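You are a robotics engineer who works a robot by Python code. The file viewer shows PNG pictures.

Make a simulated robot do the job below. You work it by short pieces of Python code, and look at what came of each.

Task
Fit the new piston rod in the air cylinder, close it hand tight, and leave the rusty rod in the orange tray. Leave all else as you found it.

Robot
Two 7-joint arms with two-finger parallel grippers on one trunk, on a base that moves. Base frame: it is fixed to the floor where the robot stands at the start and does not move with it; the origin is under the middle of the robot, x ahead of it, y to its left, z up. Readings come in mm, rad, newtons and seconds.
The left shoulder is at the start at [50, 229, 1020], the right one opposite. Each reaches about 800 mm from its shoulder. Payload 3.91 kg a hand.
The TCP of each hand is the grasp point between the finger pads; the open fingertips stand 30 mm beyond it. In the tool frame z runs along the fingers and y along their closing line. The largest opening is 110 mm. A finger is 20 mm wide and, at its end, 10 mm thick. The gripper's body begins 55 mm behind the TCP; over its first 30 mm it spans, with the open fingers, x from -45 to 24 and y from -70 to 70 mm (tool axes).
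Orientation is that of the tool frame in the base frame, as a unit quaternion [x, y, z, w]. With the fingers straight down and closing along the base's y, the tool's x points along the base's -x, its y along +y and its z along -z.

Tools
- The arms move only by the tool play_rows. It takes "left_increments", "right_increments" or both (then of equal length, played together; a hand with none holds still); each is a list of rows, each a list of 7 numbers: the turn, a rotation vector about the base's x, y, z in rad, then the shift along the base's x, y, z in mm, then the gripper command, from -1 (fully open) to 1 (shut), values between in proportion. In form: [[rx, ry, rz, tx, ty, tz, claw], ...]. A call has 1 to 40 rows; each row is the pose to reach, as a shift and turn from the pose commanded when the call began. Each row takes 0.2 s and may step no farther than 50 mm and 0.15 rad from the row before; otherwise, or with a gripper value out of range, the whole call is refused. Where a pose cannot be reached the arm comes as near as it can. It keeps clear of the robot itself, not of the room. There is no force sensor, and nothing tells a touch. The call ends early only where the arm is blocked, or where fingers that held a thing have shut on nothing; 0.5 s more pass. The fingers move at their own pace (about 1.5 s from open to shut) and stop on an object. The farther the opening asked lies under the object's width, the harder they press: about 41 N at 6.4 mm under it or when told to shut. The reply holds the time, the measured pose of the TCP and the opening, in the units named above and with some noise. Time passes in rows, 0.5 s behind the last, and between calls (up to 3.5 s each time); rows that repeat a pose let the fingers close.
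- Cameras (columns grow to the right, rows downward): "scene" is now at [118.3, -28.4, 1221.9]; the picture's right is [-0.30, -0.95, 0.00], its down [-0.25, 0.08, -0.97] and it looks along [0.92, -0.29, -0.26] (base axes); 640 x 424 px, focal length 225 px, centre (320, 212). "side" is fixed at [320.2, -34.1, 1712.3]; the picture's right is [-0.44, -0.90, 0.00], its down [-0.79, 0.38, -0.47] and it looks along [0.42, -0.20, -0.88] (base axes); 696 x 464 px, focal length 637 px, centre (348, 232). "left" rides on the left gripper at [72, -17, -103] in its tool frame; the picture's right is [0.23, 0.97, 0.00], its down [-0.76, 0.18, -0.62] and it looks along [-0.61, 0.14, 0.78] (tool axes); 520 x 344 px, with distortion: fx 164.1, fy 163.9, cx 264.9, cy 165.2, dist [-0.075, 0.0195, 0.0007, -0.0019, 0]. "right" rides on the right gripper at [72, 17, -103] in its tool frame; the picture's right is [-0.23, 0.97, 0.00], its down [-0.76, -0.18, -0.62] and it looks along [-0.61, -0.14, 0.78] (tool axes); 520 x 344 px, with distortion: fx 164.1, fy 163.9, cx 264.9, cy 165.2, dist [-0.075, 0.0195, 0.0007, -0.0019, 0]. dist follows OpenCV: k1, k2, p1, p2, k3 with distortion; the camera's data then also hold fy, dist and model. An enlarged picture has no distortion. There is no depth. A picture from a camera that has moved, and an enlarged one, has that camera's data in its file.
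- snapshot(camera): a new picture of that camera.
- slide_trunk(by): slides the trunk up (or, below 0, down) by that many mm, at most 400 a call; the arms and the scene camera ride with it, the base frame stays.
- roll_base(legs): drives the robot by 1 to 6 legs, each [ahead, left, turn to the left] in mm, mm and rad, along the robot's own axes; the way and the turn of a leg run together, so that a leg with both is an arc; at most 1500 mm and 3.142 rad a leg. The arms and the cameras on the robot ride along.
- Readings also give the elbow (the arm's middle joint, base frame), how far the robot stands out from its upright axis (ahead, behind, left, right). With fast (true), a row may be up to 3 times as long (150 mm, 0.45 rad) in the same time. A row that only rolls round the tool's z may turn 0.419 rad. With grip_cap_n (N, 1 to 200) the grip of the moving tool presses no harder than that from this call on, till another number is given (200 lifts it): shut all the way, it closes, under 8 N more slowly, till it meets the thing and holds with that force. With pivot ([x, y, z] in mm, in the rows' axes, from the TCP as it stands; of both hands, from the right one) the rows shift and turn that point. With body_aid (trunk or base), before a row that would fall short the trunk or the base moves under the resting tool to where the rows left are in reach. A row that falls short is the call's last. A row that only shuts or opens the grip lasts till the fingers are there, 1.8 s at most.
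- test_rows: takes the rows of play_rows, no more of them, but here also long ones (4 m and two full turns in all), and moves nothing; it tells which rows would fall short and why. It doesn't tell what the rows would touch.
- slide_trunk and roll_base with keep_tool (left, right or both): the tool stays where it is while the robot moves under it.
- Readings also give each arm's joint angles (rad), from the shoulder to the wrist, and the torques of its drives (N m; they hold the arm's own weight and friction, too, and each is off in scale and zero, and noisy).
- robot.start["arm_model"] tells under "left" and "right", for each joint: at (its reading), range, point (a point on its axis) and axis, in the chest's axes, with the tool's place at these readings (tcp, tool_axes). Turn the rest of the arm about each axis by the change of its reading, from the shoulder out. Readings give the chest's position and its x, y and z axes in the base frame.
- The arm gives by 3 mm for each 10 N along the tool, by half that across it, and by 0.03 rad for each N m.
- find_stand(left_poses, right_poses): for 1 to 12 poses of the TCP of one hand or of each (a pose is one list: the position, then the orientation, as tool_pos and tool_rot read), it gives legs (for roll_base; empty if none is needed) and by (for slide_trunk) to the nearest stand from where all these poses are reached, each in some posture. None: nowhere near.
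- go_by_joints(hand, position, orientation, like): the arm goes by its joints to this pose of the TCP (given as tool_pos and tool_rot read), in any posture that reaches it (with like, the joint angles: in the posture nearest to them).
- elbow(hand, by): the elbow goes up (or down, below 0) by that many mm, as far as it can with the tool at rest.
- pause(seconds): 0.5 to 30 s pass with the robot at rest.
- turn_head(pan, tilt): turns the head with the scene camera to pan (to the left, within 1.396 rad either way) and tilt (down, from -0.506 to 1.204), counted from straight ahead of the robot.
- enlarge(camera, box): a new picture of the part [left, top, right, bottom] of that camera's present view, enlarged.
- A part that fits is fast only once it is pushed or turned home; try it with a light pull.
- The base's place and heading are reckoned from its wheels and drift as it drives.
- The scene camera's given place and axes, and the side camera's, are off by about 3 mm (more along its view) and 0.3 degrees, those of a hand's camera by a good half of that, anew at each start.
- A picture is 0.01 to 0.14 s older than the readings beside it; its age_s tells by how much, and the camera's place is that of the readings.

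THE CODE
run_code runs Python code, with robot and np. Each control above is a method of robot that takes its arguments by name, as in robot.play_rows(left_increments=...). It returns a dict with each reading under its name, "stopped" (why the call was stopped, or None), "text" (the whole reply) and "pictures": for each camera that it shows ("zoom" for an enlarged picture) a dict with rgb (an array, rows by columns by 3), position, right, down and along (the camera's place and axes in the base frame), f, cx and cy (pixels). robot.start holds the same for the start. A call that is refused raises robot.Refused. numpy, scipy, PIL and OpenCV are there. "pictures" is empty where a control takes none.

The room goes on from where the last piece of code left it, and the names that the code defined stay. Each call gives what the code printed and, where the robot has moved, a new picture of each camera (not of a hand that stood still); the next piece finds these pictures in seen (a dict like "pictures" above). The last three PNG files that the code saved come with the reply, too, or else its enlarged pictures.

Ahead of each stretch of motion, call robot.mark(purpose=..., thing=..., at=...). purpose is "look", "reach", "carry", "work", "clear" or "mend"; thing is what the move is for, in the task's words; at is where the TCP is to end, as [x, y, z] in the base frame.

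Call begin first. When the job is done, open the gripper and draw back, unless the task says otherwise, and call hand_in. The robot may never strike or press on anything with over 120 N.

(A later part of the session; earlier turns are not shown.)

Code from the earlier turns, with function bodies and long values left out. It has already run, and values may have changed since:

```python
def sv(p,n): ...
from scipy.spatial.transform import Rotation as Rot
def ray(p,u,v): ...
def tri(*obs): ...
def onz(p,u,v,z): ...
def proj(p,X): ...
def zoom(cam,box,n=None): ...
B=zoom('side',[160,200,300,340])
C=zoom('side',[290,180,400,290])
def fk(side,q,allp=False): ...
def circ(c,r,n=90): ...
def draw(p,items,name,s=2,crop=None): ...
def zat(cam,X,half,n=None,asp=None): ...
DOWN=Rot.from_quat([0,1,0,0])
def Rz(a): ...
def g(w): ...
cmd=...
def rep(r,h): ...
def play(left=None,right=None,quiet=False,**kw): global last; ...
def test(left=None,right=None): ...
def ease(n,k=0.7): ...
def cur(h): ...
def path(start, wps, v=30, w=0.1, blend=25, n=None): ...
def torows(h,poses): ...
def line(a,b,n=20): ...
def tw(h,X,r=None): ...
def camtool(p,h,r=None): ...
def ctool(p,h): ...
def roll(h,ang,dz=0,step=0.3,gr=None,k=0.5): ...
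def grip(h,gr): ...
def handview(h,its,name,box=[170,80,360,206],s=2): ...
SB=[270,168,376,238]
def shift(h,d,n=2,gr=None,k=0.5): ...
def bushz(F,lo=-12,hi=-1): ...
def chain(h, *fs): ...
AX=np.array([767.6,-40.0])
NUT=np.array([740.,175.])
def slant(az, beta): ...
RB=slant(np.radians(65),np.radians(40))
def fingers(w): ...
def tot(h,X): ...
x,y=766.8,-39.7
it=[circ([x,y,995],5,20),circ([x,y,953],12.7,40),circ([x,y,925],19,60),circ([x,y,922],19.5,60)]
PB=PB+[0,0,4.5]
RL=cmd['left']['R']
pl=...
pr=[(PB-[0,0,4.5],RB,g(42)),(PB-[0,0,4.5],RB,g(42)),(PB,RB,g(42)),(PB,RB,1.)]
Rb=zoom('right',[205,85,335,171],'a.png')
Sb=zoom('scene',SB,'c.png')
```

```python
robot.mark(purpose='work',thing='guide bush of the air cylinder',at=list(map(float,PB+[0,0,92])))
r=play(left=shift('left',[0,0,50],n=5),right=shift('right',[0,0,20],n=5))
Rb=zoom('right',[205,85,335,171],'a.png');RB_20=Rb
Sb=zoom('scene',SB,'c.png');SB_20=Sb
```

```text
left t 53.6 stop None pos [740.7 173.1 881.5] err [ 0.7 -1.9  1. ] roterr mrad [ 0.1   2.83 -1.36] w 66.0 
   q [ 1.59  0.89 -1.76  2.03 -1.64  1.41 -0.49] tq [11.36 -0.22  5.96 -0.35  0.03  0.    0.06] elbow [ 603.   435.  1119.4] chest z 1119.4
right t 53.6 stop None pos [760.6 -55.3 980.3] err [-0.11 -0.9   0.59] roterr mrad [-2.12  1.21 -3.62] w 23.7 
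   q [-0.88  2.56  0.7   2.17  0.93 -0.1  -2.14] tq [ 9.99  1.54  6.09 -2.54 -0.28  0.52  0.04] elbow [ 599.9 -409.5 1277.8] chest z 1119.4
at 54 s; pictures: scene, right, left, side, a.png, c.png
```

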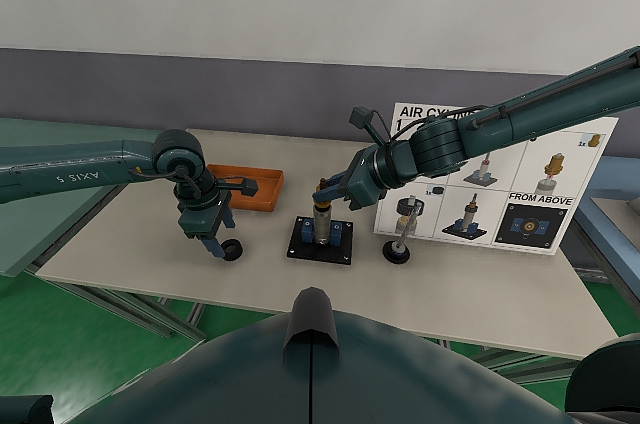

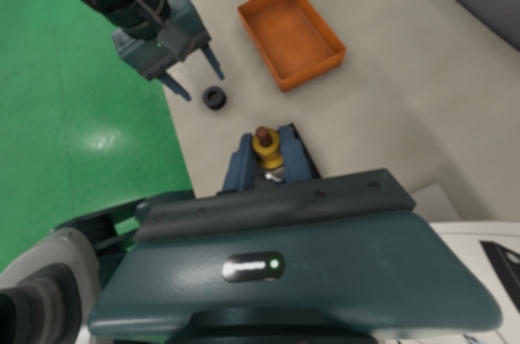

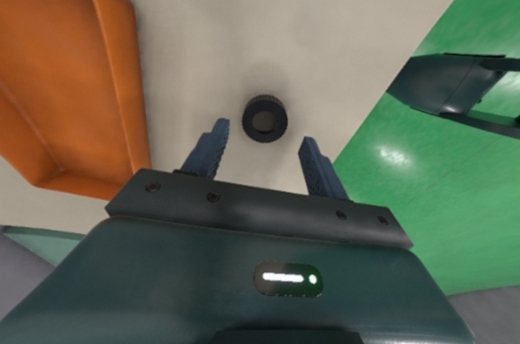

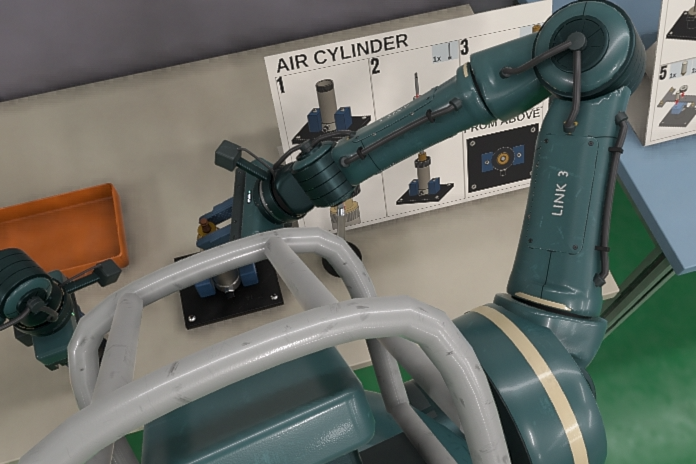

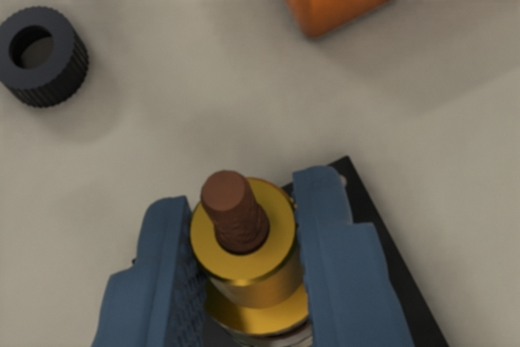

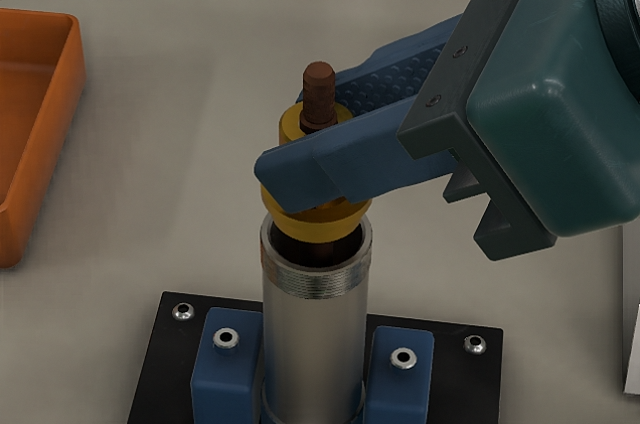

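```python
r=play(right=shift('right',[0,0,70],n=8))
RB_90=zoom('right',[205,85,335,171],'a.png')
SB2=[270,150,376,220]
SB_90=zoom('scene',SB2,'c.png');DB=[140,175,256,252];D_90=zoom('side',DB,'b.png');R_90=dict(r)
sc=robot.snapshot(camera='scene')['pictures']['scene']
TR=np.array([onz(sc,*uv,840) for uv in [(207.5,164.5),(284,169.5),(275.5,202.5),(186.5,195)]]);print(TR,TR.mean(0))
```

```text
right t 55.7 stop None pos [ 760.8  -54.4 1050.7] err [ 0.09 -0.    0.99] roterr mrad [-2.12  1.21 -3.62] w 23.7 
   q [-0.87  2.41  0.96  2.16  1.8  -0.36 -2.95] tq [10.57  1.69  6.49 -3.55 -0.1   0.99 -0.06] elbow [ 578.9 -447.3 1265.5] chest z 1118.3
[[1032.26  307.04  840.  ]
 [ 999.08   66.9   840.  ]
 [ 860.44   79.4   840.  ]
 [ 897.09  324.02  840.  ]] [947.22 194.34 840.  ]
at 56 s; pictures: scene, right, side, a.png, c.png, b.png
```

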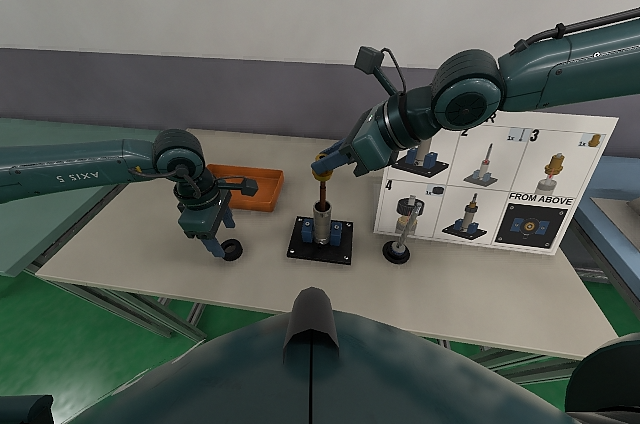

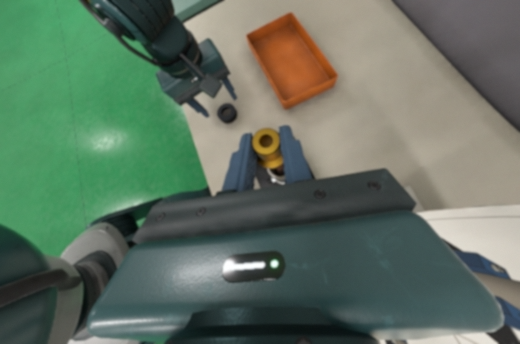

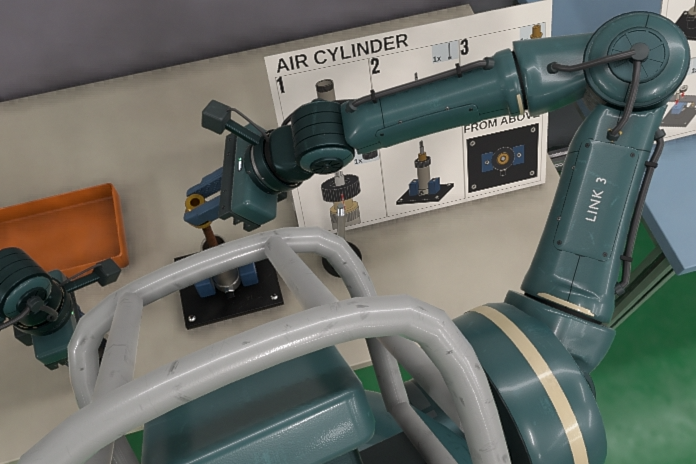

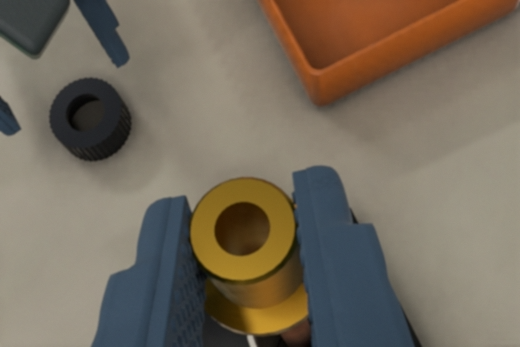

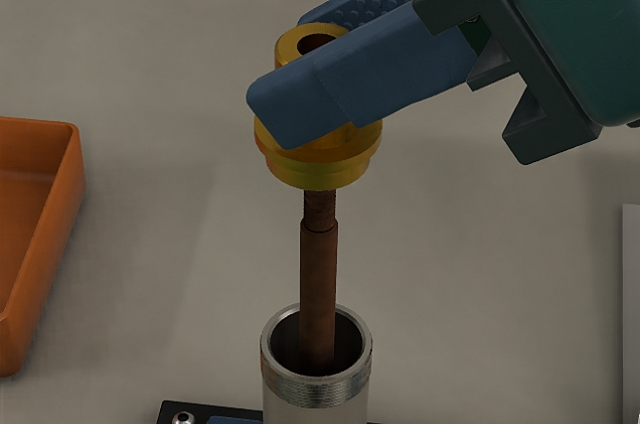

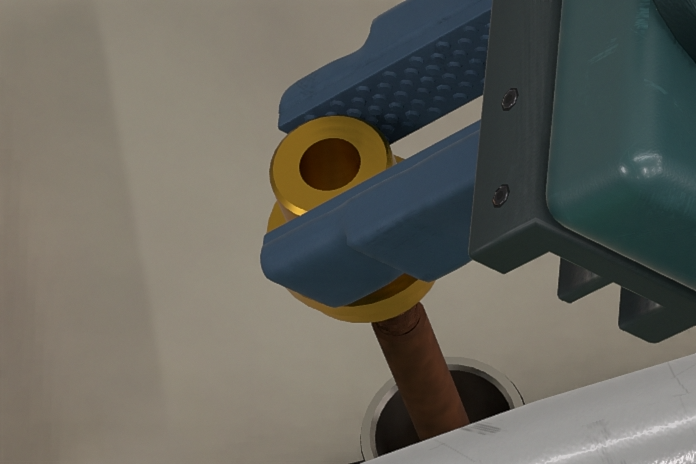

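```python
TC=TR.mean(0)
def trayR(RG,uaz,lean=0,tilt=0):
    # rod's down direction goes to azimuth uaz; fingers come from above
    u=np.array([np.cos(uaz),np.sin(uaz),0])
    dt=RG.inv().apply([0,0,-1]);zt=np.array([0,0,1.]);nt=zt-dt*(zt@dt);nt/=np.linalg.norm(nt)
    A=np.stack([dt,nt,np.cross(dt,nt)],1);dn=np.array([0,0,-1.]);Bm=np.stack([u,dn,np.cross(u,dn)],1)
    return Rot.from_rotvec(np.cross(u,dn)*tilt)*Rot.from_rotvec(u*lean)*Rot.from_matrix(Bm@A.T),u
PARK=np.array([660.,-380,1070])
for az in (-45,-60,-75):
  for be in (20,28):
    RG=slant(np.radians(az),np.radians(be));zg=RG.apply([0,0,1]);GP=np.array([*AX,957]);PG=GP-22*zg
    RT,u=trayR(RG,np.radians(79));zt=RT.apply([0,0,1])
    GT=np.array([TC[0]-12,TC[1],817])-42*u;PT=GT-22*zt
    print(az,be,end=' ')
    test(left=[(PG-50*zg,RG,g(36)),(PG,RG,g(36)),(PG+[0,0,120],RG,1),(PT+[0,0,120],RT,1),(PT,RT,1)],right=[(PB+[0,0,110],RB,1),(PARK,RB,1)])
```

```text
-45 20 right hand would fall short: row 2, 3, 4, 5 (row 2: joint 1, 7 at its end (1 is at the shoulder); short by 302.0 mm and 0.0 rad; another posture of the arm reaches the last pose; with body_aid the robot looks for a place from which the rows are in reach)
-45 28 right hand would fall short: row 2, 3, 4, 5 (row 2: joint 1, 7 at its end (1 is at the shoulder); short by 302.0 mm and 0.0 rad; another posture of the arm reaches the last pose; with body_aid the robot looks for a place from which the rows are in reach)
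-60 20 right hand would fall short: row 2, 3, 4, 5 (row 2: joint 1, 7 at its end (1 is at the shoulder); short by 302.0 mm and 0.0 rad; another posture of the arm reaches the last pose; with body_aid the robot looks for a place from which the rows are in reach)
-60 28 right hand would fall short: row 2, 3, 4, 5 (row 2: joint 1, 7 at its end (1 is at the shoulder); short by 302.0 mm and 0.0 rad; another posture of the arm reaches the last pose; with body_aid the robot looks for a place from which the rows are in reach)
-75 20 right hand would fall short: row 2, 3, 4, 5 (row 2: joint 1, 7 at its end (1 is at the shoulder); short by 302.0 mm and 0.0 rad; another posture of the arm reaches the last pose; with body_aid the robot looks for a place from which the rows are in reach)
-75 28 right hand would fall short: row 2, 3, 4, 5 (row 2: joint 1, 7 at its end (1 is at the shoulder); short by 303.0 mm and 0.0 rad; another posture of the arm reaches the last pose; with body_aid the robot looks for a place from which the rows are in reach)
at 56 s; pictures: scene, side
```

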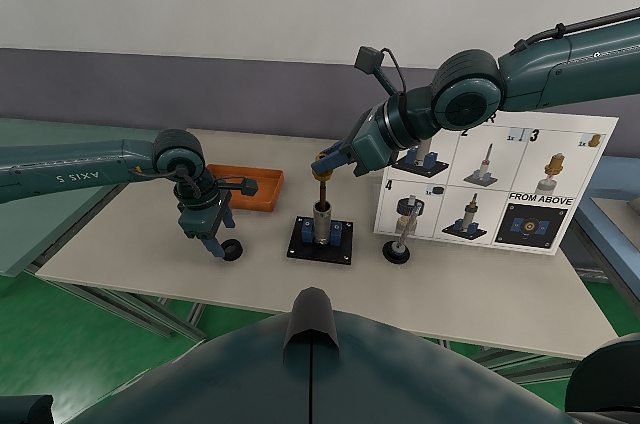

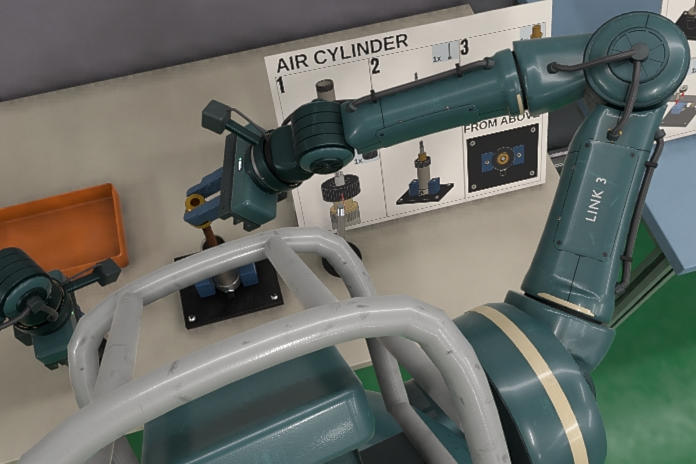

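```python
def tst(**k):
    d={h:list(v) for h,v in k.items()}
    return robot.test_rows(**{h+'_increments':torows(h,v) for h,v in d.items()})
for PK in ([660,-380,1070],[680,-400,1020]):
 for az in (5,25,45,65):
  for be in (25,40,55,70):
    RP=slant(np.radians(az),np.radians(be))
    t=tst(right=[(PB+[0,0,98],RB,1),(PK,RP,1),(PB+[0,0,100],RB,1),(PB+[0,0,50],RB,1),(PB,RB,1)])
    print(PK,az,be,t['text'][:140])
print(t)
```

```text
[660, -380, 1070] 5 25 right hand would fall short: row 2, 3 (row 2: joint 4 at its end (1 is at the shoulder); short by 213.0 mm and 0.681 rad; another posture of
[660, -380, 1070] 5 40 right hand would fall short: row 2, 3 (row 2: joint 4 at its end (1 is at the shoulder); short by 183.0 mm and 0.576 rad; another posture of
[660, -380, 1070] 5 55 every row is in reach
[660, -380, 1070] 5 70 every row is in reach
[660, -380, 1070] 25 25 right hand would fall short: row 2, 3 (row 2: joint 4 at its end (1 is at the shoulder); short by 166.0 mm and 0.367 rad; another posture of
[660, -380, 1070] 25 40 right hand would fall short: row 2, 3 (row 2: joint 4, 7 at its end (1 is at the shoulder); short by 59.0 mm and 0.122 rad; another posture 
[660, -380, 1070] 25 55 every row is in reach
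[660, -380, 1070] 25 70 every row is in reach
[660, -380, 1070] 45 25 right hand would fall short: row 2, 3 (row 2: joint 1, 7 at its end (1 is at the shoulder); short by 245.0 mm and 0.297 rad; another posture
[660, -380, 1070] 45 40 right hand would fall short: row 2, 3 (row 2: joint 1, 7 at its end (1 is at the shoulder); short by 244.0 mm and 0.227 rad; another posture
[660, -380, 1070] 45 55 right hand would fall short: row 2, 3 (row 2: joint 1, 7 at its end (1 is at the shoulder); short by 233.0 mm and 0.279 rad; another posture
[660, -380, 1070] 45 70 right hand would fall short: row 2, 3 (row 2: joint 1, 7 at its end (1 is at the shoulder); short by 221.0 mm and 0.401 rad; another posture
[660, -380, 1070] 65 25 right hand would fall short: row 2, 3 (row 2: joint 1, 7 at its end (1 is at the shoulder); short by 302.0 mm and 0.244 rad; another posture
[660, -380, 1070] 65 40 right hand would fall short: row 2, 3 (row 2: joint 1, 7 at its end (1 is at the shoulder); short by 301.0 mm and 0.0 rad; another posture o
[660, -380, 1070] 65 55 right hand would fall short: row 2, 3 (row 2: joint 1, 7 at its end (1 is at the shoulder); short by 301.0 mm and 0.227 rad; another posture
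[660, -380, 1070] 65 70 right hand would fall short: row 2, 3 (row 2: joint 1, 7 at its end (1 is at the shoulder); short by 299.0 mm and 0.471 rad; another posture
[680, -400, 1020] 5 25 right hand would fall short: row 2, 3 (row 2: joint 4 at its end (1 is at the shoulder); short by 212.0 mm and 0.646 rad; another posture of
[680, -400, 1020] 5 40 right hand would fall short: row 2, 3 (row 2: joint 4 at its end (1 is at the shoulder); short by 179.0 mm and 0.524 rad; another posture of
[680, -400, 1020] 5 55 every row is in reach
[680, -400, 1020] 5 70 every row is in reach
[680, -400, 1020] 25 25 right hand would fall short: row 2, 3 (row 2: joint 4, 7 at its end (1 is at the shoulder); short by 162.0 mm and 0.332 rad; another posture
[680, -400, 1020] 25 40 right hand would fall short: row 2, 3 (row 2: joint 7 at its end (1 is at the shoulder); short by 131.0 mm and 0.244 rad; another posture of
[680, -400, 1020] 25 55 right hand would fall short: row 2, 3 (row 2: joint 7 at its end (1 is at the shoulder); short by 79.0 mm and 0.157 rad; another posture of 
[680, -400, 1020] 25 70 every row is in reach
[680, -400, 1020] 45 25 right hand would fall short: row 2, 3 (row 2: joint 1, 7 at its end (1 is at the shoulder); short by 270.0 mm and 0.332 rad; another posture
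[680, -400, 1020] 45 40 right hand would fall short: row 2, 3 (row 2: joint 1, 7 at its end (1 is at the shoulder); short by 269.0 mm and 0.244 rad; another posture
[680, -400, 1020] 45 55 right hand would fall short: row 2, 3 (row 2: joint 1, 7 at its end (1 is at the shoulder); short by 269.0 mm and 0.332 rad; another posture
[680, -400, 1020] 45 70 right hand would fall short: row 2, 3 (row 2: joint 1, 7 at its end (1 is at the shoulder); short by 258.0 mm and 0.436 rad; another posture
[680, -400, 1020] 65 25 right hand would fall short: row 2, 3 (row 2: joint 1, 7 at its end (1 is at the shoulder); short by 320.0 mm and 0.227 rad; another posture
[680, -400, 1020] 65 40 right hand would fall short: row 2, 3 (row 2: joint 1, 7 at its end (1 is at the shoulder); short by 320.0 mm and 0.0 rad; another posture o
[680, -400, 1020] 65 55 right hand would fall short: row 2, 3 (row 2: joint 1, 7 at its end (1 is at the shoulder); short by 319.0 mm and 0.227 rad; another posture
[680, -400, 1020] 65 70 right hand would fall short: row 2, 3 (row 2: joint 1, 7 at its end (1 is at the shoulder); short by 313.0 mm and 0.471 rad; another posture
{'stopped': None, 'text': 'right hand would fall short: row 2, 3 (row 2: joint 1, 7 at its end (1 is at the shoulder); short by 313.0 mm and 0.471 rad; another posture of the arm reaches the last pose; with body_aid the robot looks for a place from which the rows are in reach)', 'right hand would fall short': 'row 2, 3 (row 2: joint 1, 7 at its end (1 is at the shoulder); short by 313.0 mm and 0.471 rad; another posture of the arm reaches the last pose; with body_aid the robot looks for a place from which the rows are in reach)', 'pictures': {}}
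at 56 s; pictures: scene, side
```

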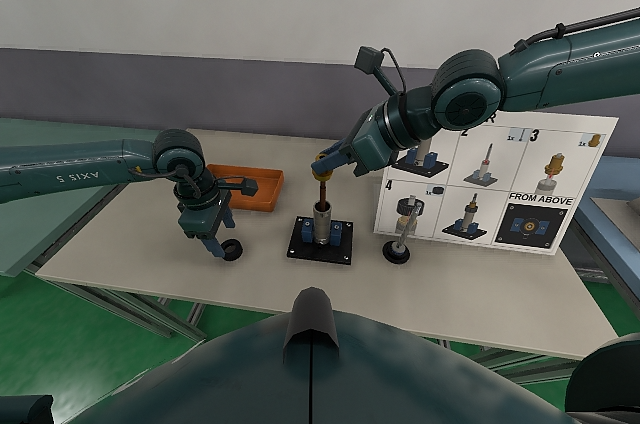

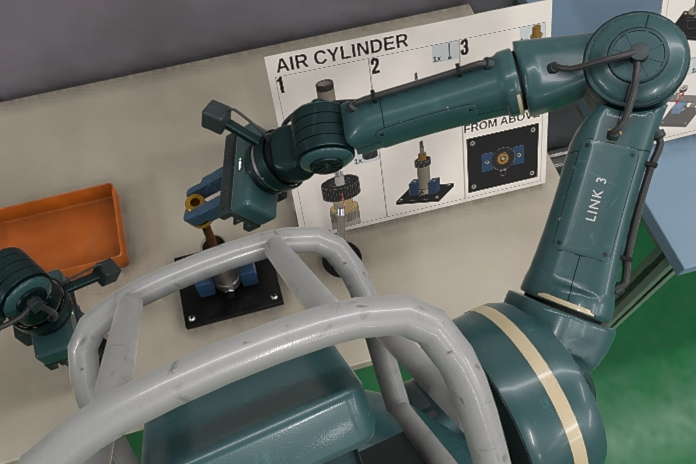

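```python
PARK=np.array([660.,-400,1070]);RP=slant(np.radians(12),np.radians(65))
RG=slant(np.radians(-65),np.radians(20));zg=RG.apply([0,0,1]);GP=np.array([*AX,957]);PG=GP-21*zg
pr=path(cur('right'),[(PB+[0,0,102],RB,None),(PARK,RP,None)],n=13,blend=8)
pl=path(cur('left'),[(PG-40*zg,RG,g(34))],n=15)
print(np.array([np.r_[a[0],b[0]] for a,b in zip(pl,pr+[pr[-1]]*2)]))
t=test(left=pl,right=pr)
if t['text'].startswith('every'):
    robot.mark(purpose='reach',thing='rusty rod',at=list(map(float,PG)))
    r=play(left=pl,right=pr)
    La=zoom('left',[190,60,340,159])
    x,y=AX
    it=[circ([x,y,995],5,20),circ([x,y,957],6,20),circ([x,y,922],19.5,60),circ([x,y,922],16,60)]
    draw(ctool(La,'left'),[tot('left',X) for X in it]+fingers(34),'a.png',s=3)
    REF_S2=zoom('scene',SB,'c.png');REF_D2=zoom('side',[150,195,266,272],'b.png')
```

```text
[[ 740.1   170.28  883.32  759.94  -57.05 1059.99]
 [ 740.25  162.93  887.71  754.63  -75.29 1062.21]
 [ 740.45  153.35  893.43  747.02 -101.4  1062.84]
 [ 740.68  141.94  900.24  738.02 -132.28 1063.58]
 [ 740.95  129.1   907.91  728.02 -166.58 1064.4 ]
 [ 741.24  115.26  916.17  717.43 -202.92 1065.27]
 [ 741.54  100.8   924.81  706.64 -239.95 1066.16]
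 [ 741.84   86.15  933.56  696.05 -276.3  1067.03]
 [ 742.14   71.69  942.19  686.05 -310.6  1067.86]
 [ 742.42   57.85  950.46  677.05 -341.48 1068.6 ]
 [ 742.69   45.01  958.12  669.45 -367.59 1069.22]
 [ 742.93   33.6   964.93  663.63 -387.55 1069.7 ]
 [ 743.13   24.02  970.66  660.   -400.   1070.  ]
 [ 743.28   16.67  975.05  660.   -400.   1070.  ]
 [ 743.37   11.95  977.86  660.   -400.   1070.  ]]
every row is in reach
left t 59.0 stop None pos [743.7   9.2 978.5] err [ 0.33 -2.75  0.64] roterr mrad [-1.04 -1.   -2.6 ] w 35.0 
   q [ 1.15  0.98 -1.4   2.28 -2.23  0.38  0.39] tq [ 9.16  1.9   6.18  1.22 -0.24 -0.95  0.04] elbow [ 564.4  453.2 1047.5] chest z 1118.8
right t 59.0 stop None pos [ 661.2 -402.4 1069.7] err [ 1.2 -2.4 -0.3] roterr mrad [ 0.48  0.57 -8.14] w 23.7 
   q [-0.17  1.33  0.83  2.3   1.65 -1.82 -2.74] tq [ 3.21 10.26  5.13 -1.19 -0.31  0.59 -0.04] elbow [ 391.2 -557.4 1057. ] chest z 1118.8
at 59 s; pictures: scene, right, left, side, a.png, c.png, b.png
```

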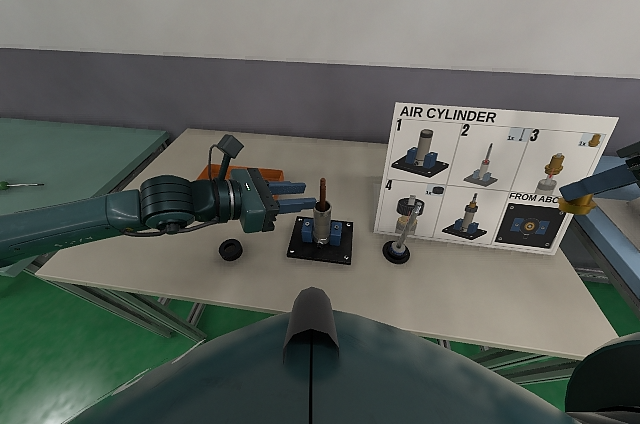

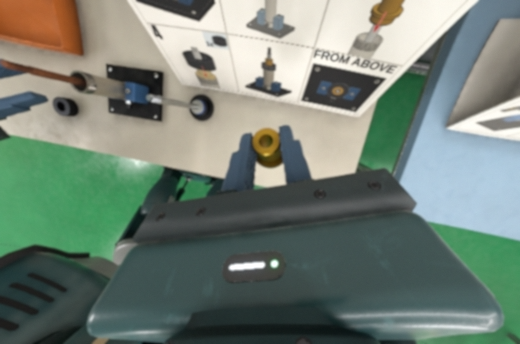

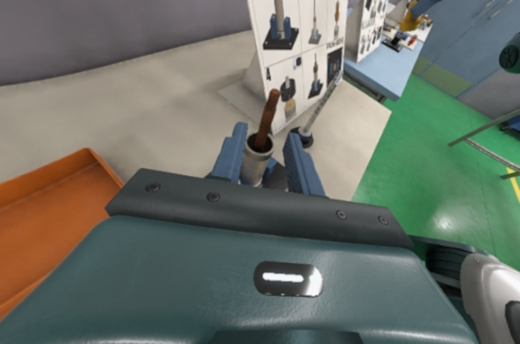

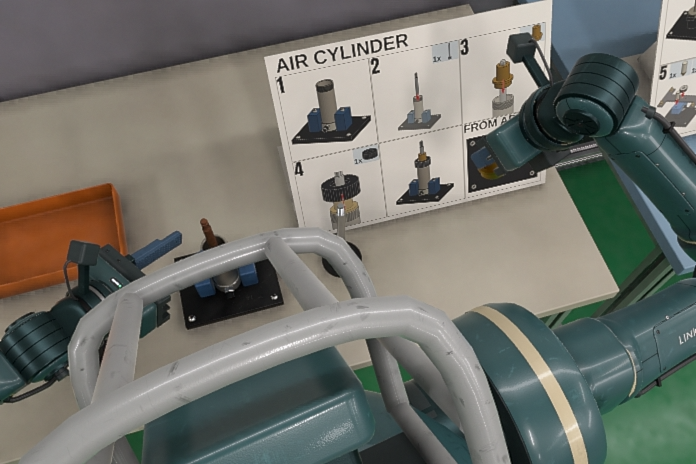

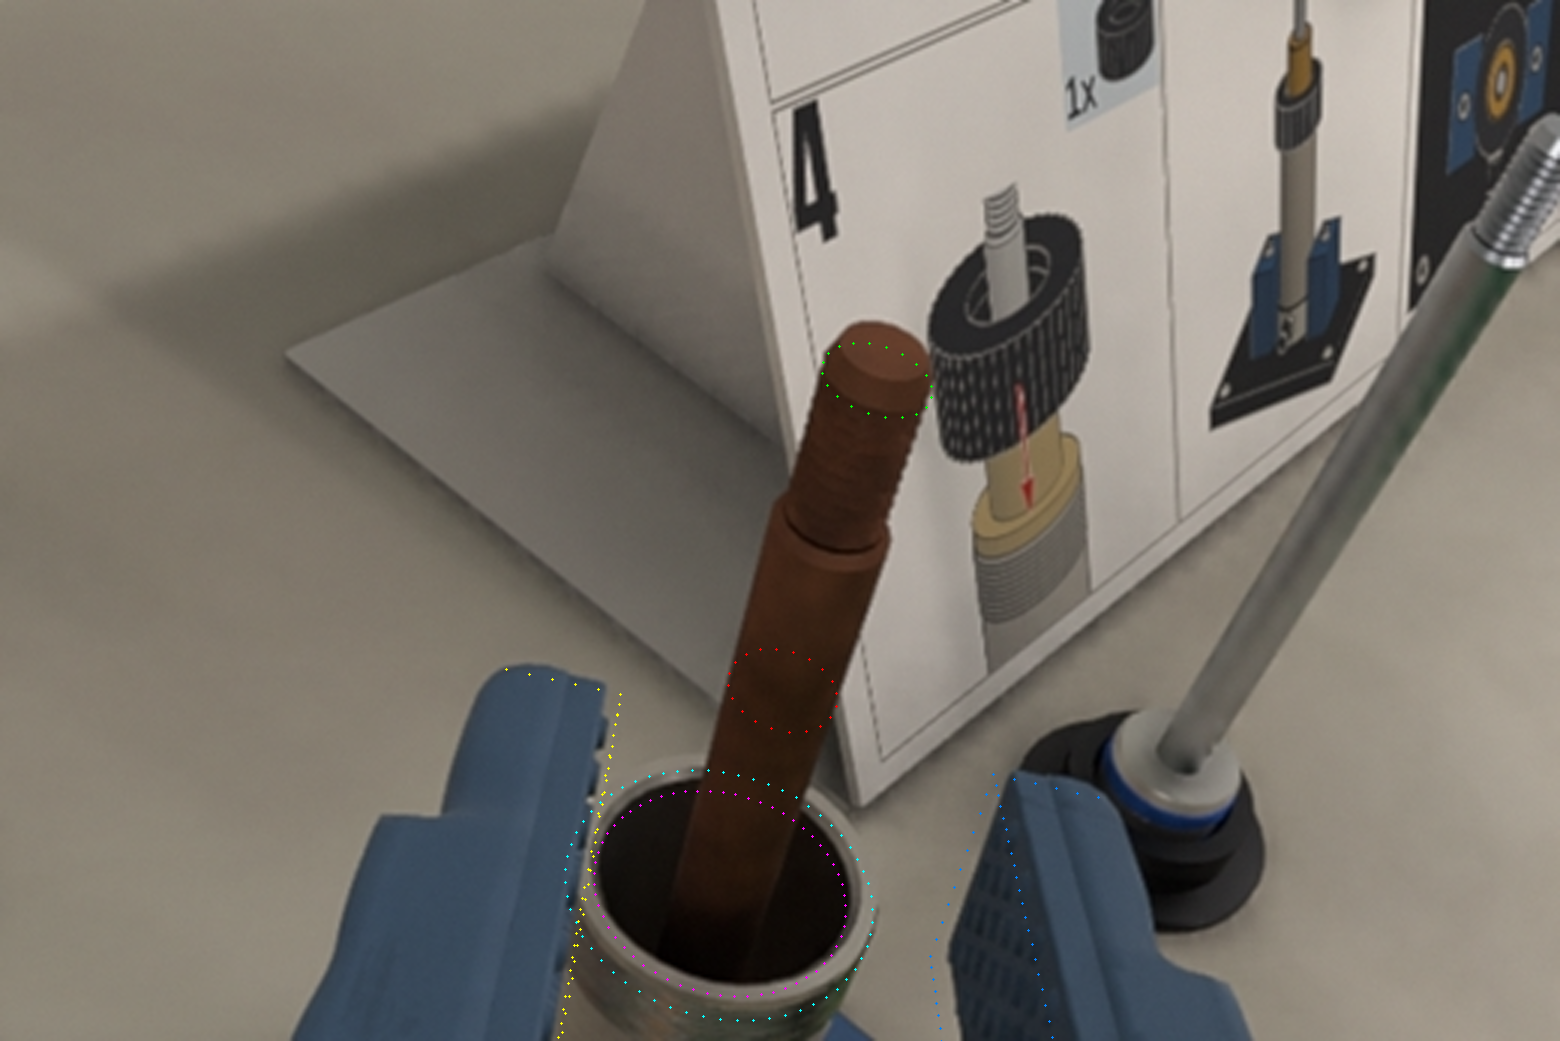

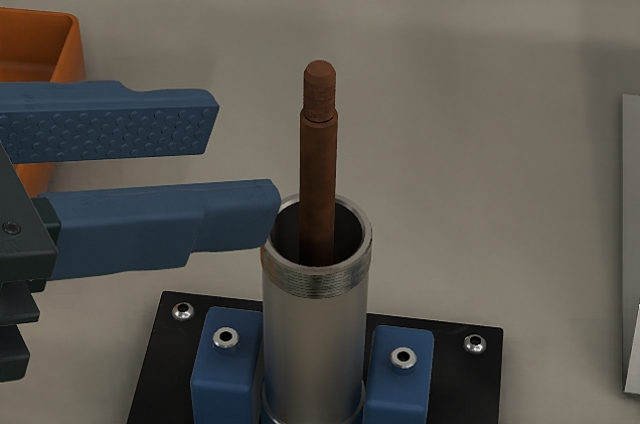

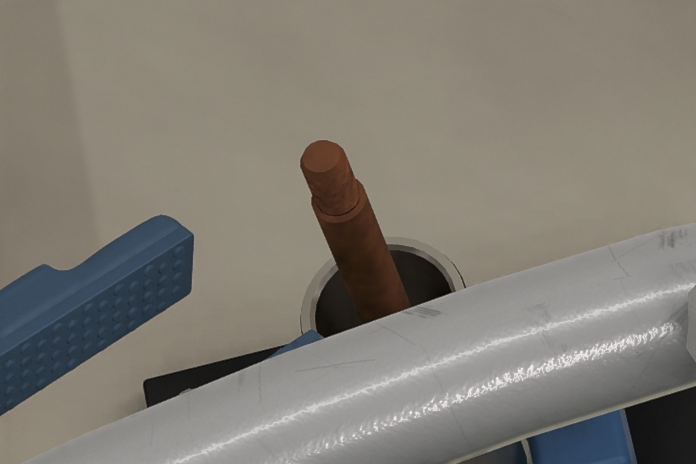

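```python
PG=GP-20.5*zg
r=play(left=chain('left',lambda:path(cur('left'),[(PG,RG,g(30))],n=4),lambda:grip('left',1)))
Lg=zoom('left',[190,80,340,179],'a.png')
robot.mark(purpose='work',thing='rusty rod',at=list(map(float,PG+[0,0,105])))
r=play(left=shift('left',[0,0,20],n=4))
Lg2=zoom('left',[190,80,340,179],'b.png')
```

```text
left t 61.1 stop None pos [758.7 -25.8 964.4] err [-0.76 -3.26  0.39] roterr mrad [-0.69 -2.58 -4.86] w 10.8 
   q [ 1.09  0.83 -1.37  2.18 -2.32  0.43  0.42] tq [10.25  1.5   6.25  1.94 -0.23 -0.89  0.09] elbow [ 591.1  419.7 1019.4] chest z 1118.7
left t 62.4 stop None pos [759.6 -23.6 984. ] err [ 0.14 -1.06 -0.01] roterr mrad [-2.07 -1.7  -5.83] w 10.8 
   q [ 1.15  0.84 -1.37  2.2  -2.28  0.45  0.45] tq [11.52  0.87  6.73  1.47 -0.2  -1.    0.05] elbow [ 595.1  425.6 1031.8] chest z 1119.9
at 62 s; pictures: scene, left, side, a.png, b.png
```

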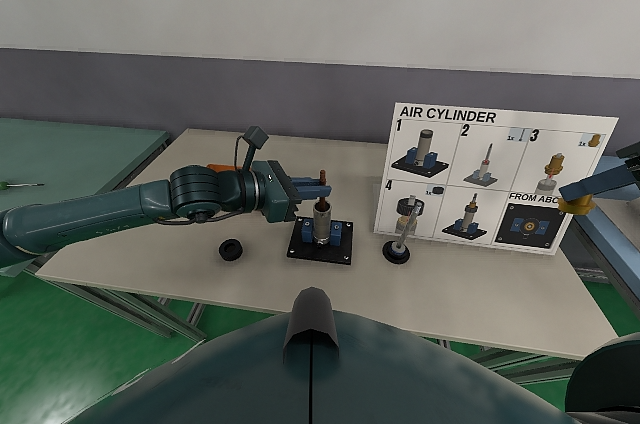

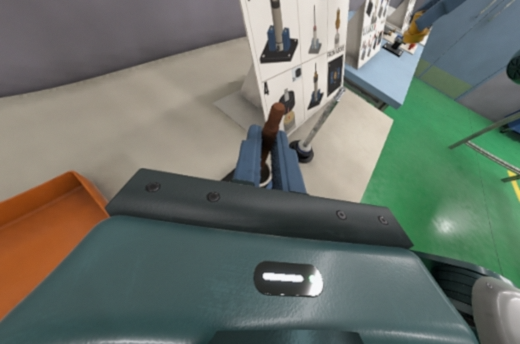

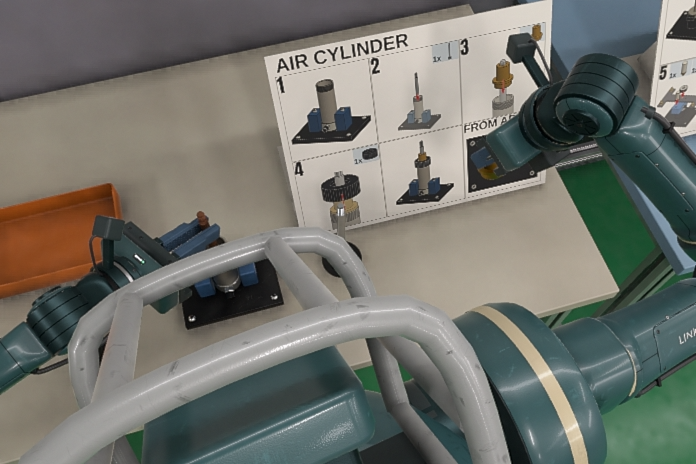

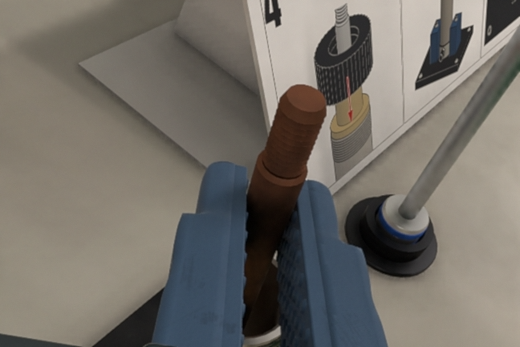

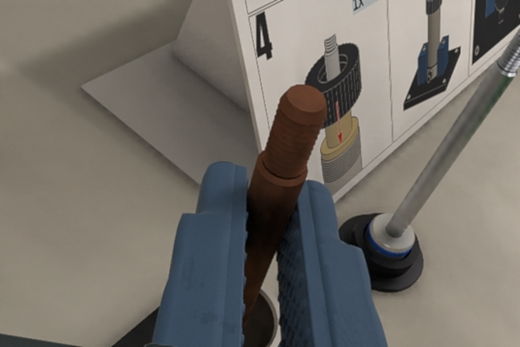

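```python
r=play(left=shift('left',[0,0,88],n=8))
SB3=[240,125,400,231]
So=zoom('scene',SB3)
x,y=766.8,-39.7
draw(So,[circ([x,y,995+108],5,20),circ([x,y,853+108],15.5,40),circ([x,y,833+108],15.5,40),circ([x,y,922],19.5,60)],'a.png')
Do=zoom('side',[150,195,266,272],'b.png')
```

```text
left t 64.5 stop None pos [ 759.5  -23.4 1071.9] err [ 0.04 -0.86 -0.11] roterr mrad [ 1.31 -2.5  -3.01] w 10.8 
   q [ 1.39  0.84 -1.3   2.23 -2.01  0.58  0.45] tq [10.86  0.77  7.04 -0.24 -0.43 -1.19  0.13] elbow [ 606.8  424.  1083.2] chest z 1119.4
at 64 s; pictures: scene, left, side, a.png, b.png
```

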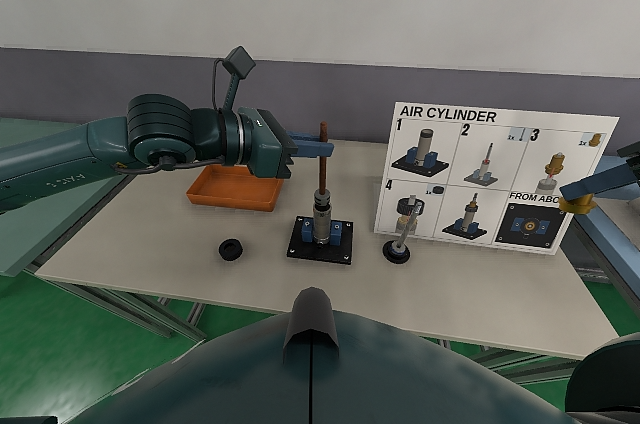

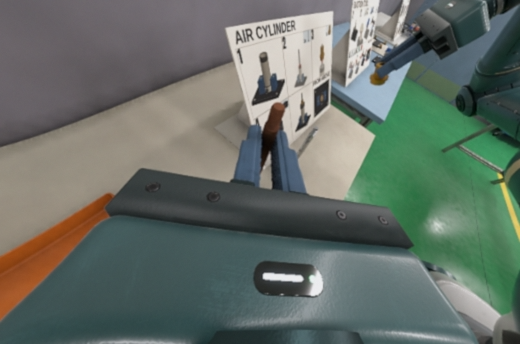

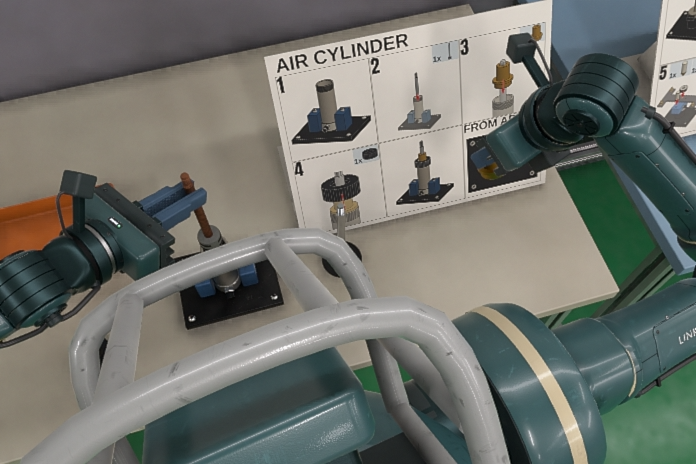

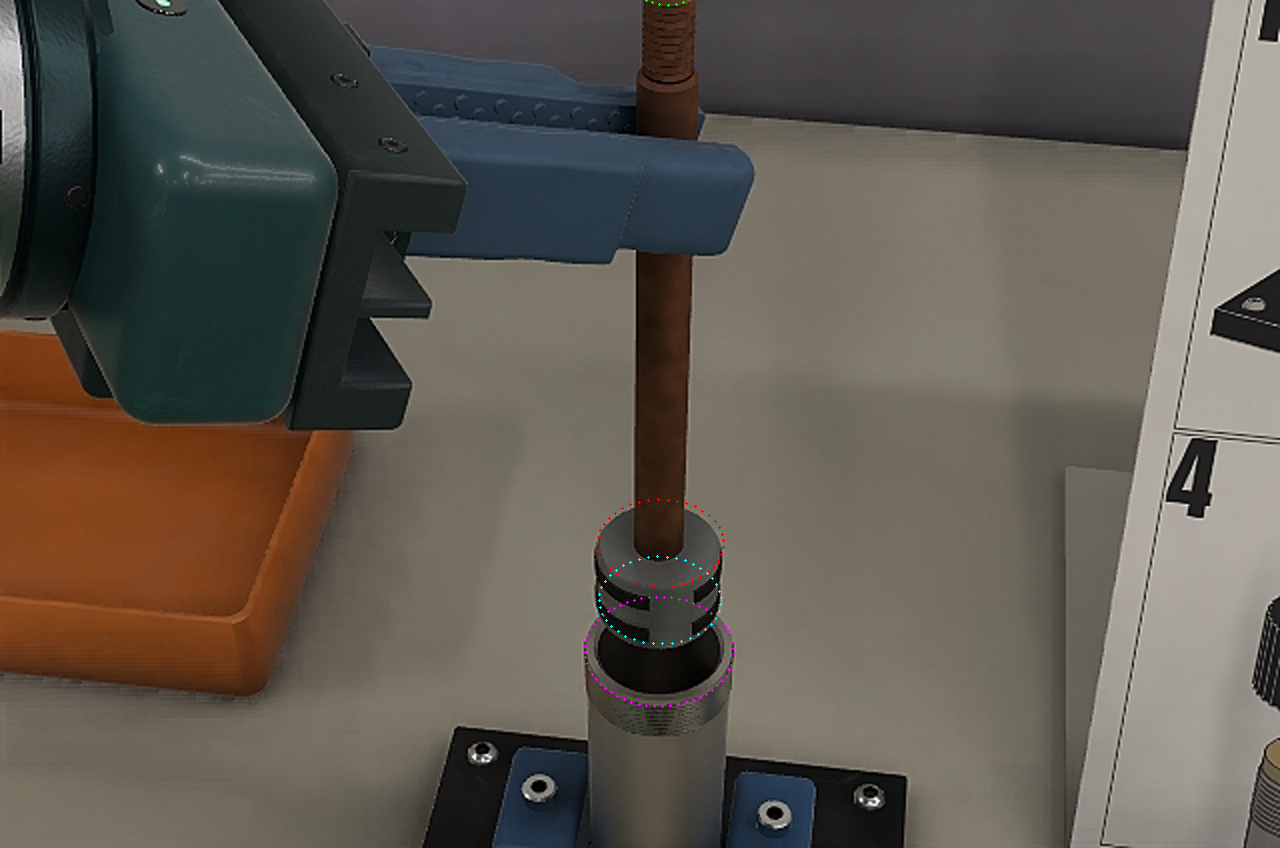

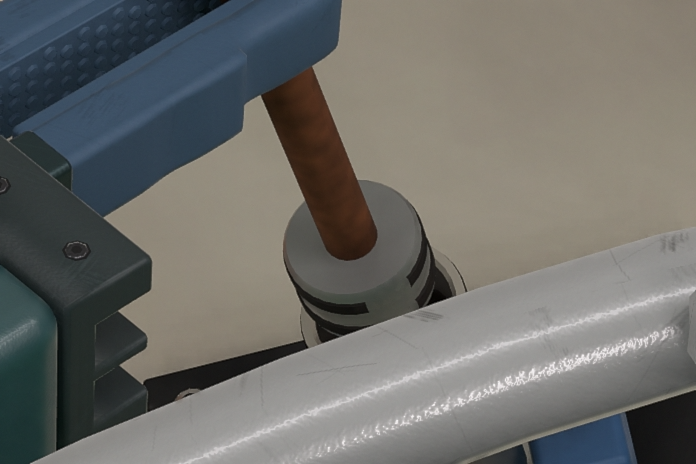

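```python
RT,u=trayR(RG,np.radians(80));zt=RT.apply([0,0,1])
GT=np.array([TC[0]-10,TC[1],822])-38*u;PT=GT-20.5*zt
pl=path(cur('left'),[(cmd['left']['p']+[4,4,8],None,None),(PT+[0,0,75],RT,None),(PT,RT,None)],v=24,w=0.10,blend=25)
rows=[np.r_[p,p+R.apply(RG.inv().apply(20.5*zg+[0,0,-125]))] for p,R,_ in pl];print(np.array(rows))
t=test(left=pl)
if t['text'].startswith('every'):
    robot.mark(purpose='carry',thing='rusty rod',at=list(map(float,PT-[0,0,7])))
    r=play(left=pl)
    zoom('scene',[170,130,320,229],'a.png');zoom('side',[0,150,190,277],'b.png')
```

```text
[[ 763.21  -18.78 1076.72  771.15  -35.09  944.55]
 [ 768.73  -13.17 1072.91  775.66  -23.32  940.07]
 [ 775.81   -6.   1067.83  781.55   -8.11  934.56]
 [ 784.27    2.59 1059.48  788.67   11.06  926.41]
 [ 793.91   12.39 1049.96  797.12   32.9   918.18]
 [ 804.56   23.2  1039.46  806.86   56.84  910.38]
 [ 816.03   34.85 1028.14  817.85   82.27  903.46]
 [ 828.13   47.15 1016.19  830.01  108.51  897.75]
 [ 840.7    59.91 1003.8   843.25  134.87  893.47]
 [ 853.53   72.95  991.13  857.4   160.67  890.69]
 [ 866.46   86.08  978.37  872.29  185.28  889.35]
 [ 879.3    99.12  965.7   887.65  208.16  889.29]
 [ 891.86  111.88  953.3   903.22  228.91  890.26]
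 [ 903.97  124.18  941.36  918.67  247.23  891.94]
 [ 915.44  135.83  930.04  933.66  262.99  894.04]
 [ 924.59  145.13  917.41  945.85  274.42  892.36]
 [ 928.79  149.39  900.18  951.49  279.32  880.17]
 [ 929.4   150.01  880.73  952.33  280.02  861.47]
 [ 929.4   150.01  863.7   952.33  280.02  844.44]
 [ 929.4   150.01  850.4   952.33  280.02  831.14]
 [ 929.4   150.01  841.26  952.33  280.02  822.  ]]
every row is in reach
left t 69.1 stop None pos [929.4 149.6 841.4] err [-0.   -0.41  0.14] roterr mrad [ 1.91 -1.1   0.36] w 10.8 
   q [ 1.53  0.26 -1.86  1.02 -1.74  1.49 -0.94] tq [16.82 -0.19  4.89 -1.47 -0.54  0.17  0.14] elbow [ 695.8  268.8 1100.3] chest z 1119.8
at 69 s; pictures: scene, left, side, a.png, b.png
```

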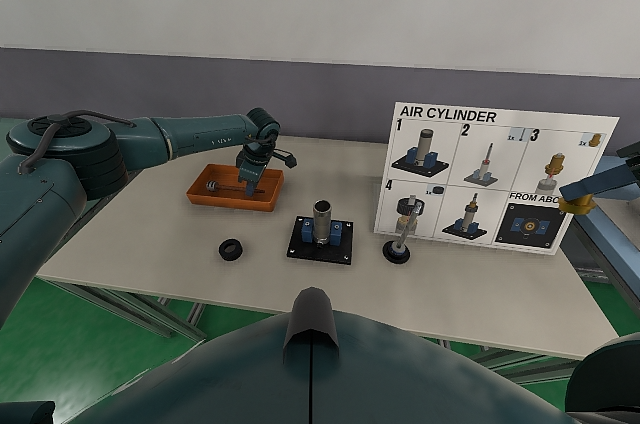

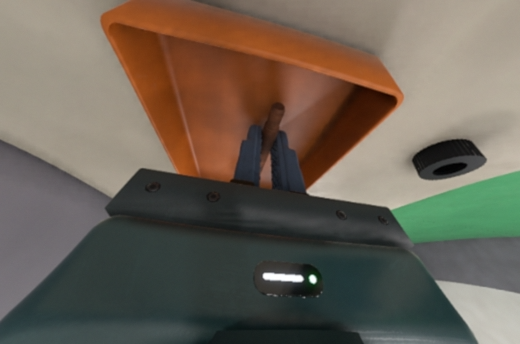

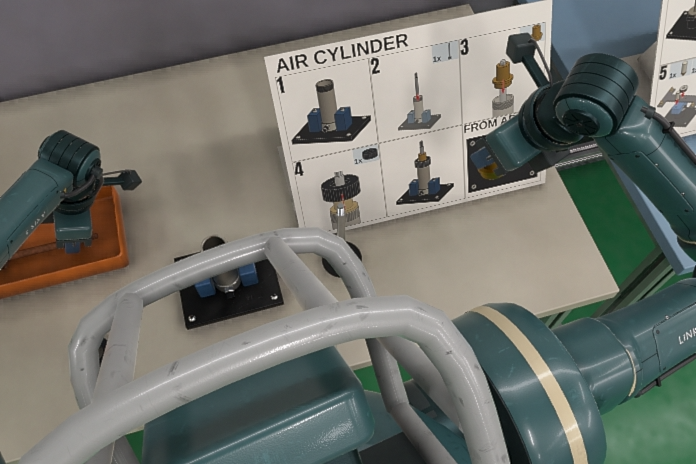

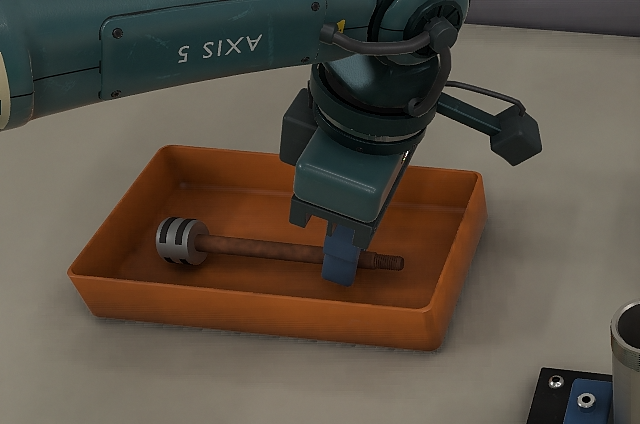

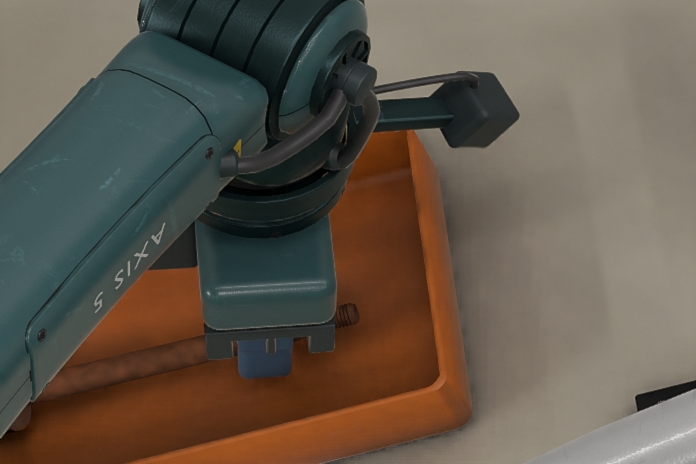

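```python
r=play(left=shift('left',[0,0,-7.5],n=3))
Sn=zat('scene',[725,-217,890],42,'a.png');Rn=zat('right',[725,-217,900],35,'b.png')
EMPTY_S=zoom('scene',SB,'c.png');EMPTY_D=zoom('side',[150,195,266,272])
```

```text
left t 70.0 stop None pos [929.9 148.8 836.2] err [ 0.5  -1.21  2.44] roterr mrad [21.37 -7.9  -3.33] w 10.8 
   q [ 1.52  0.25 -1.87  1.01 -1.75  1.49 -0.93] tq [15.27  0.74  4.02 -0.94  0.04  0.02  0.16] elbow [ 693.7  262.  1095.8] chest z 1119.9
at 70 s; pictures: scene, left, side, a.png, b.png, c.png
```

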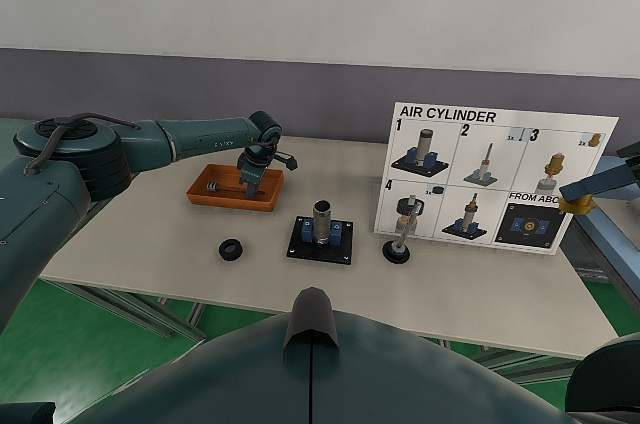

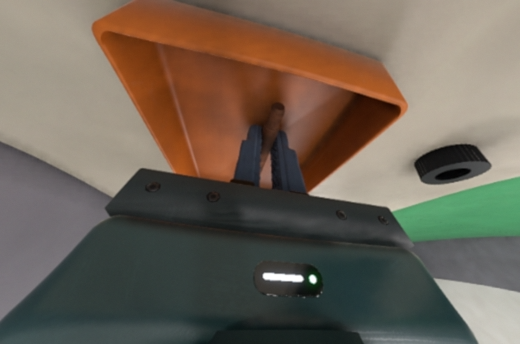

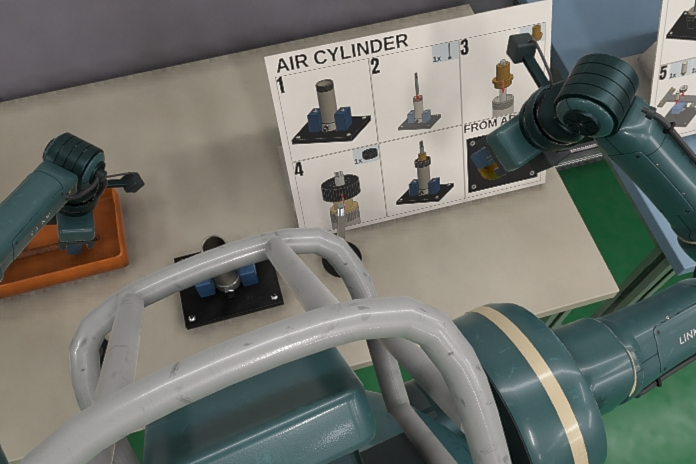

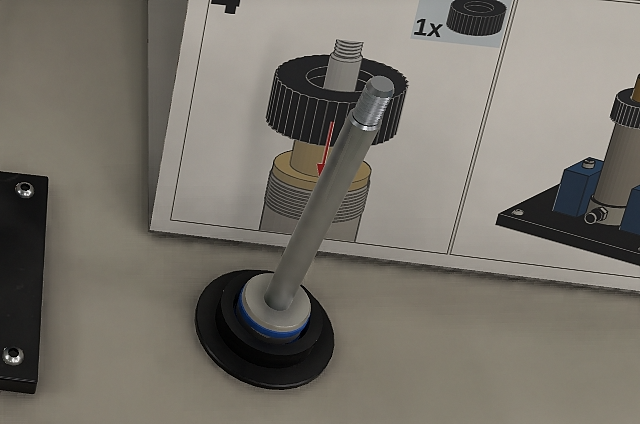

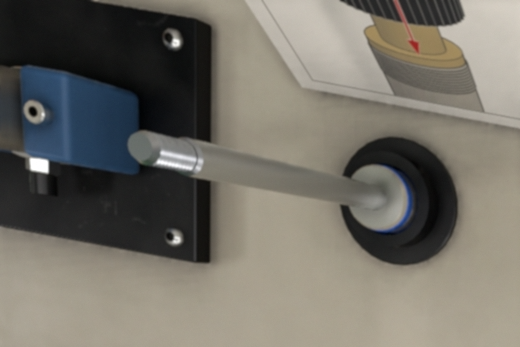

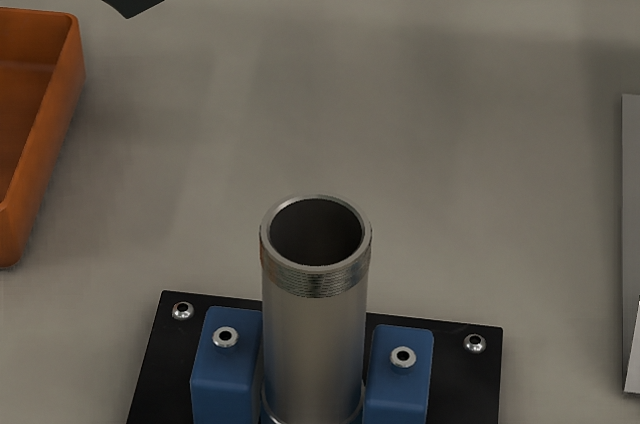

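```python
print('top',tri((Sn,380,85),(Rn,140,148)),'base',tri((Sn,279,299),(Rn,371,197)),tri((Sn,279,299),(Lg,405,214)),tri((Sn,279,299),(La,1180/3,755/3)))
print(onz(C,329,109,967)-onz(B,261,70,996))
NR=np.array([725.5,-215.0])
for yaw in (0,-0.6,-1.0,0.6,1.2,1.57):
    RN=Rz(yaw)*DOWN
    t=tst(left=[(PT+[0,0,90],RT,0),([*AX,1030],RN,0),([*NR,1010],RN,0),([*NR,945],RN,0),([*NR,1000],RN,0),([NR[0]+10,NR[1]+60,1085],RN,0),([*AX,1085],RN,0),([*AX,975],RN,0)])
    print(yaw,t['text'][:200])
```

```text
top (array([ 726.64, -218.2 ,  964.44]), [0.6, 0.6]) base (array([ 726.12, -217.9 ,  822.06]), [0.2, 0.2]) (array([ 725.04, -217.5 ,  824.82]), [0.9, 0.9]) (array([ 724.72, -217.29,  827.28]), [2.1, 2.1])
[ -40.47 -175.09  -29.  ]
0 every row is in reach
-0.6 every row is in reach
-1.0 every row is in reach
0.6 every row is in reach
1.2 every row is in reach
1.57 every row is in reach
at 70 s; pictures: scene, side
```

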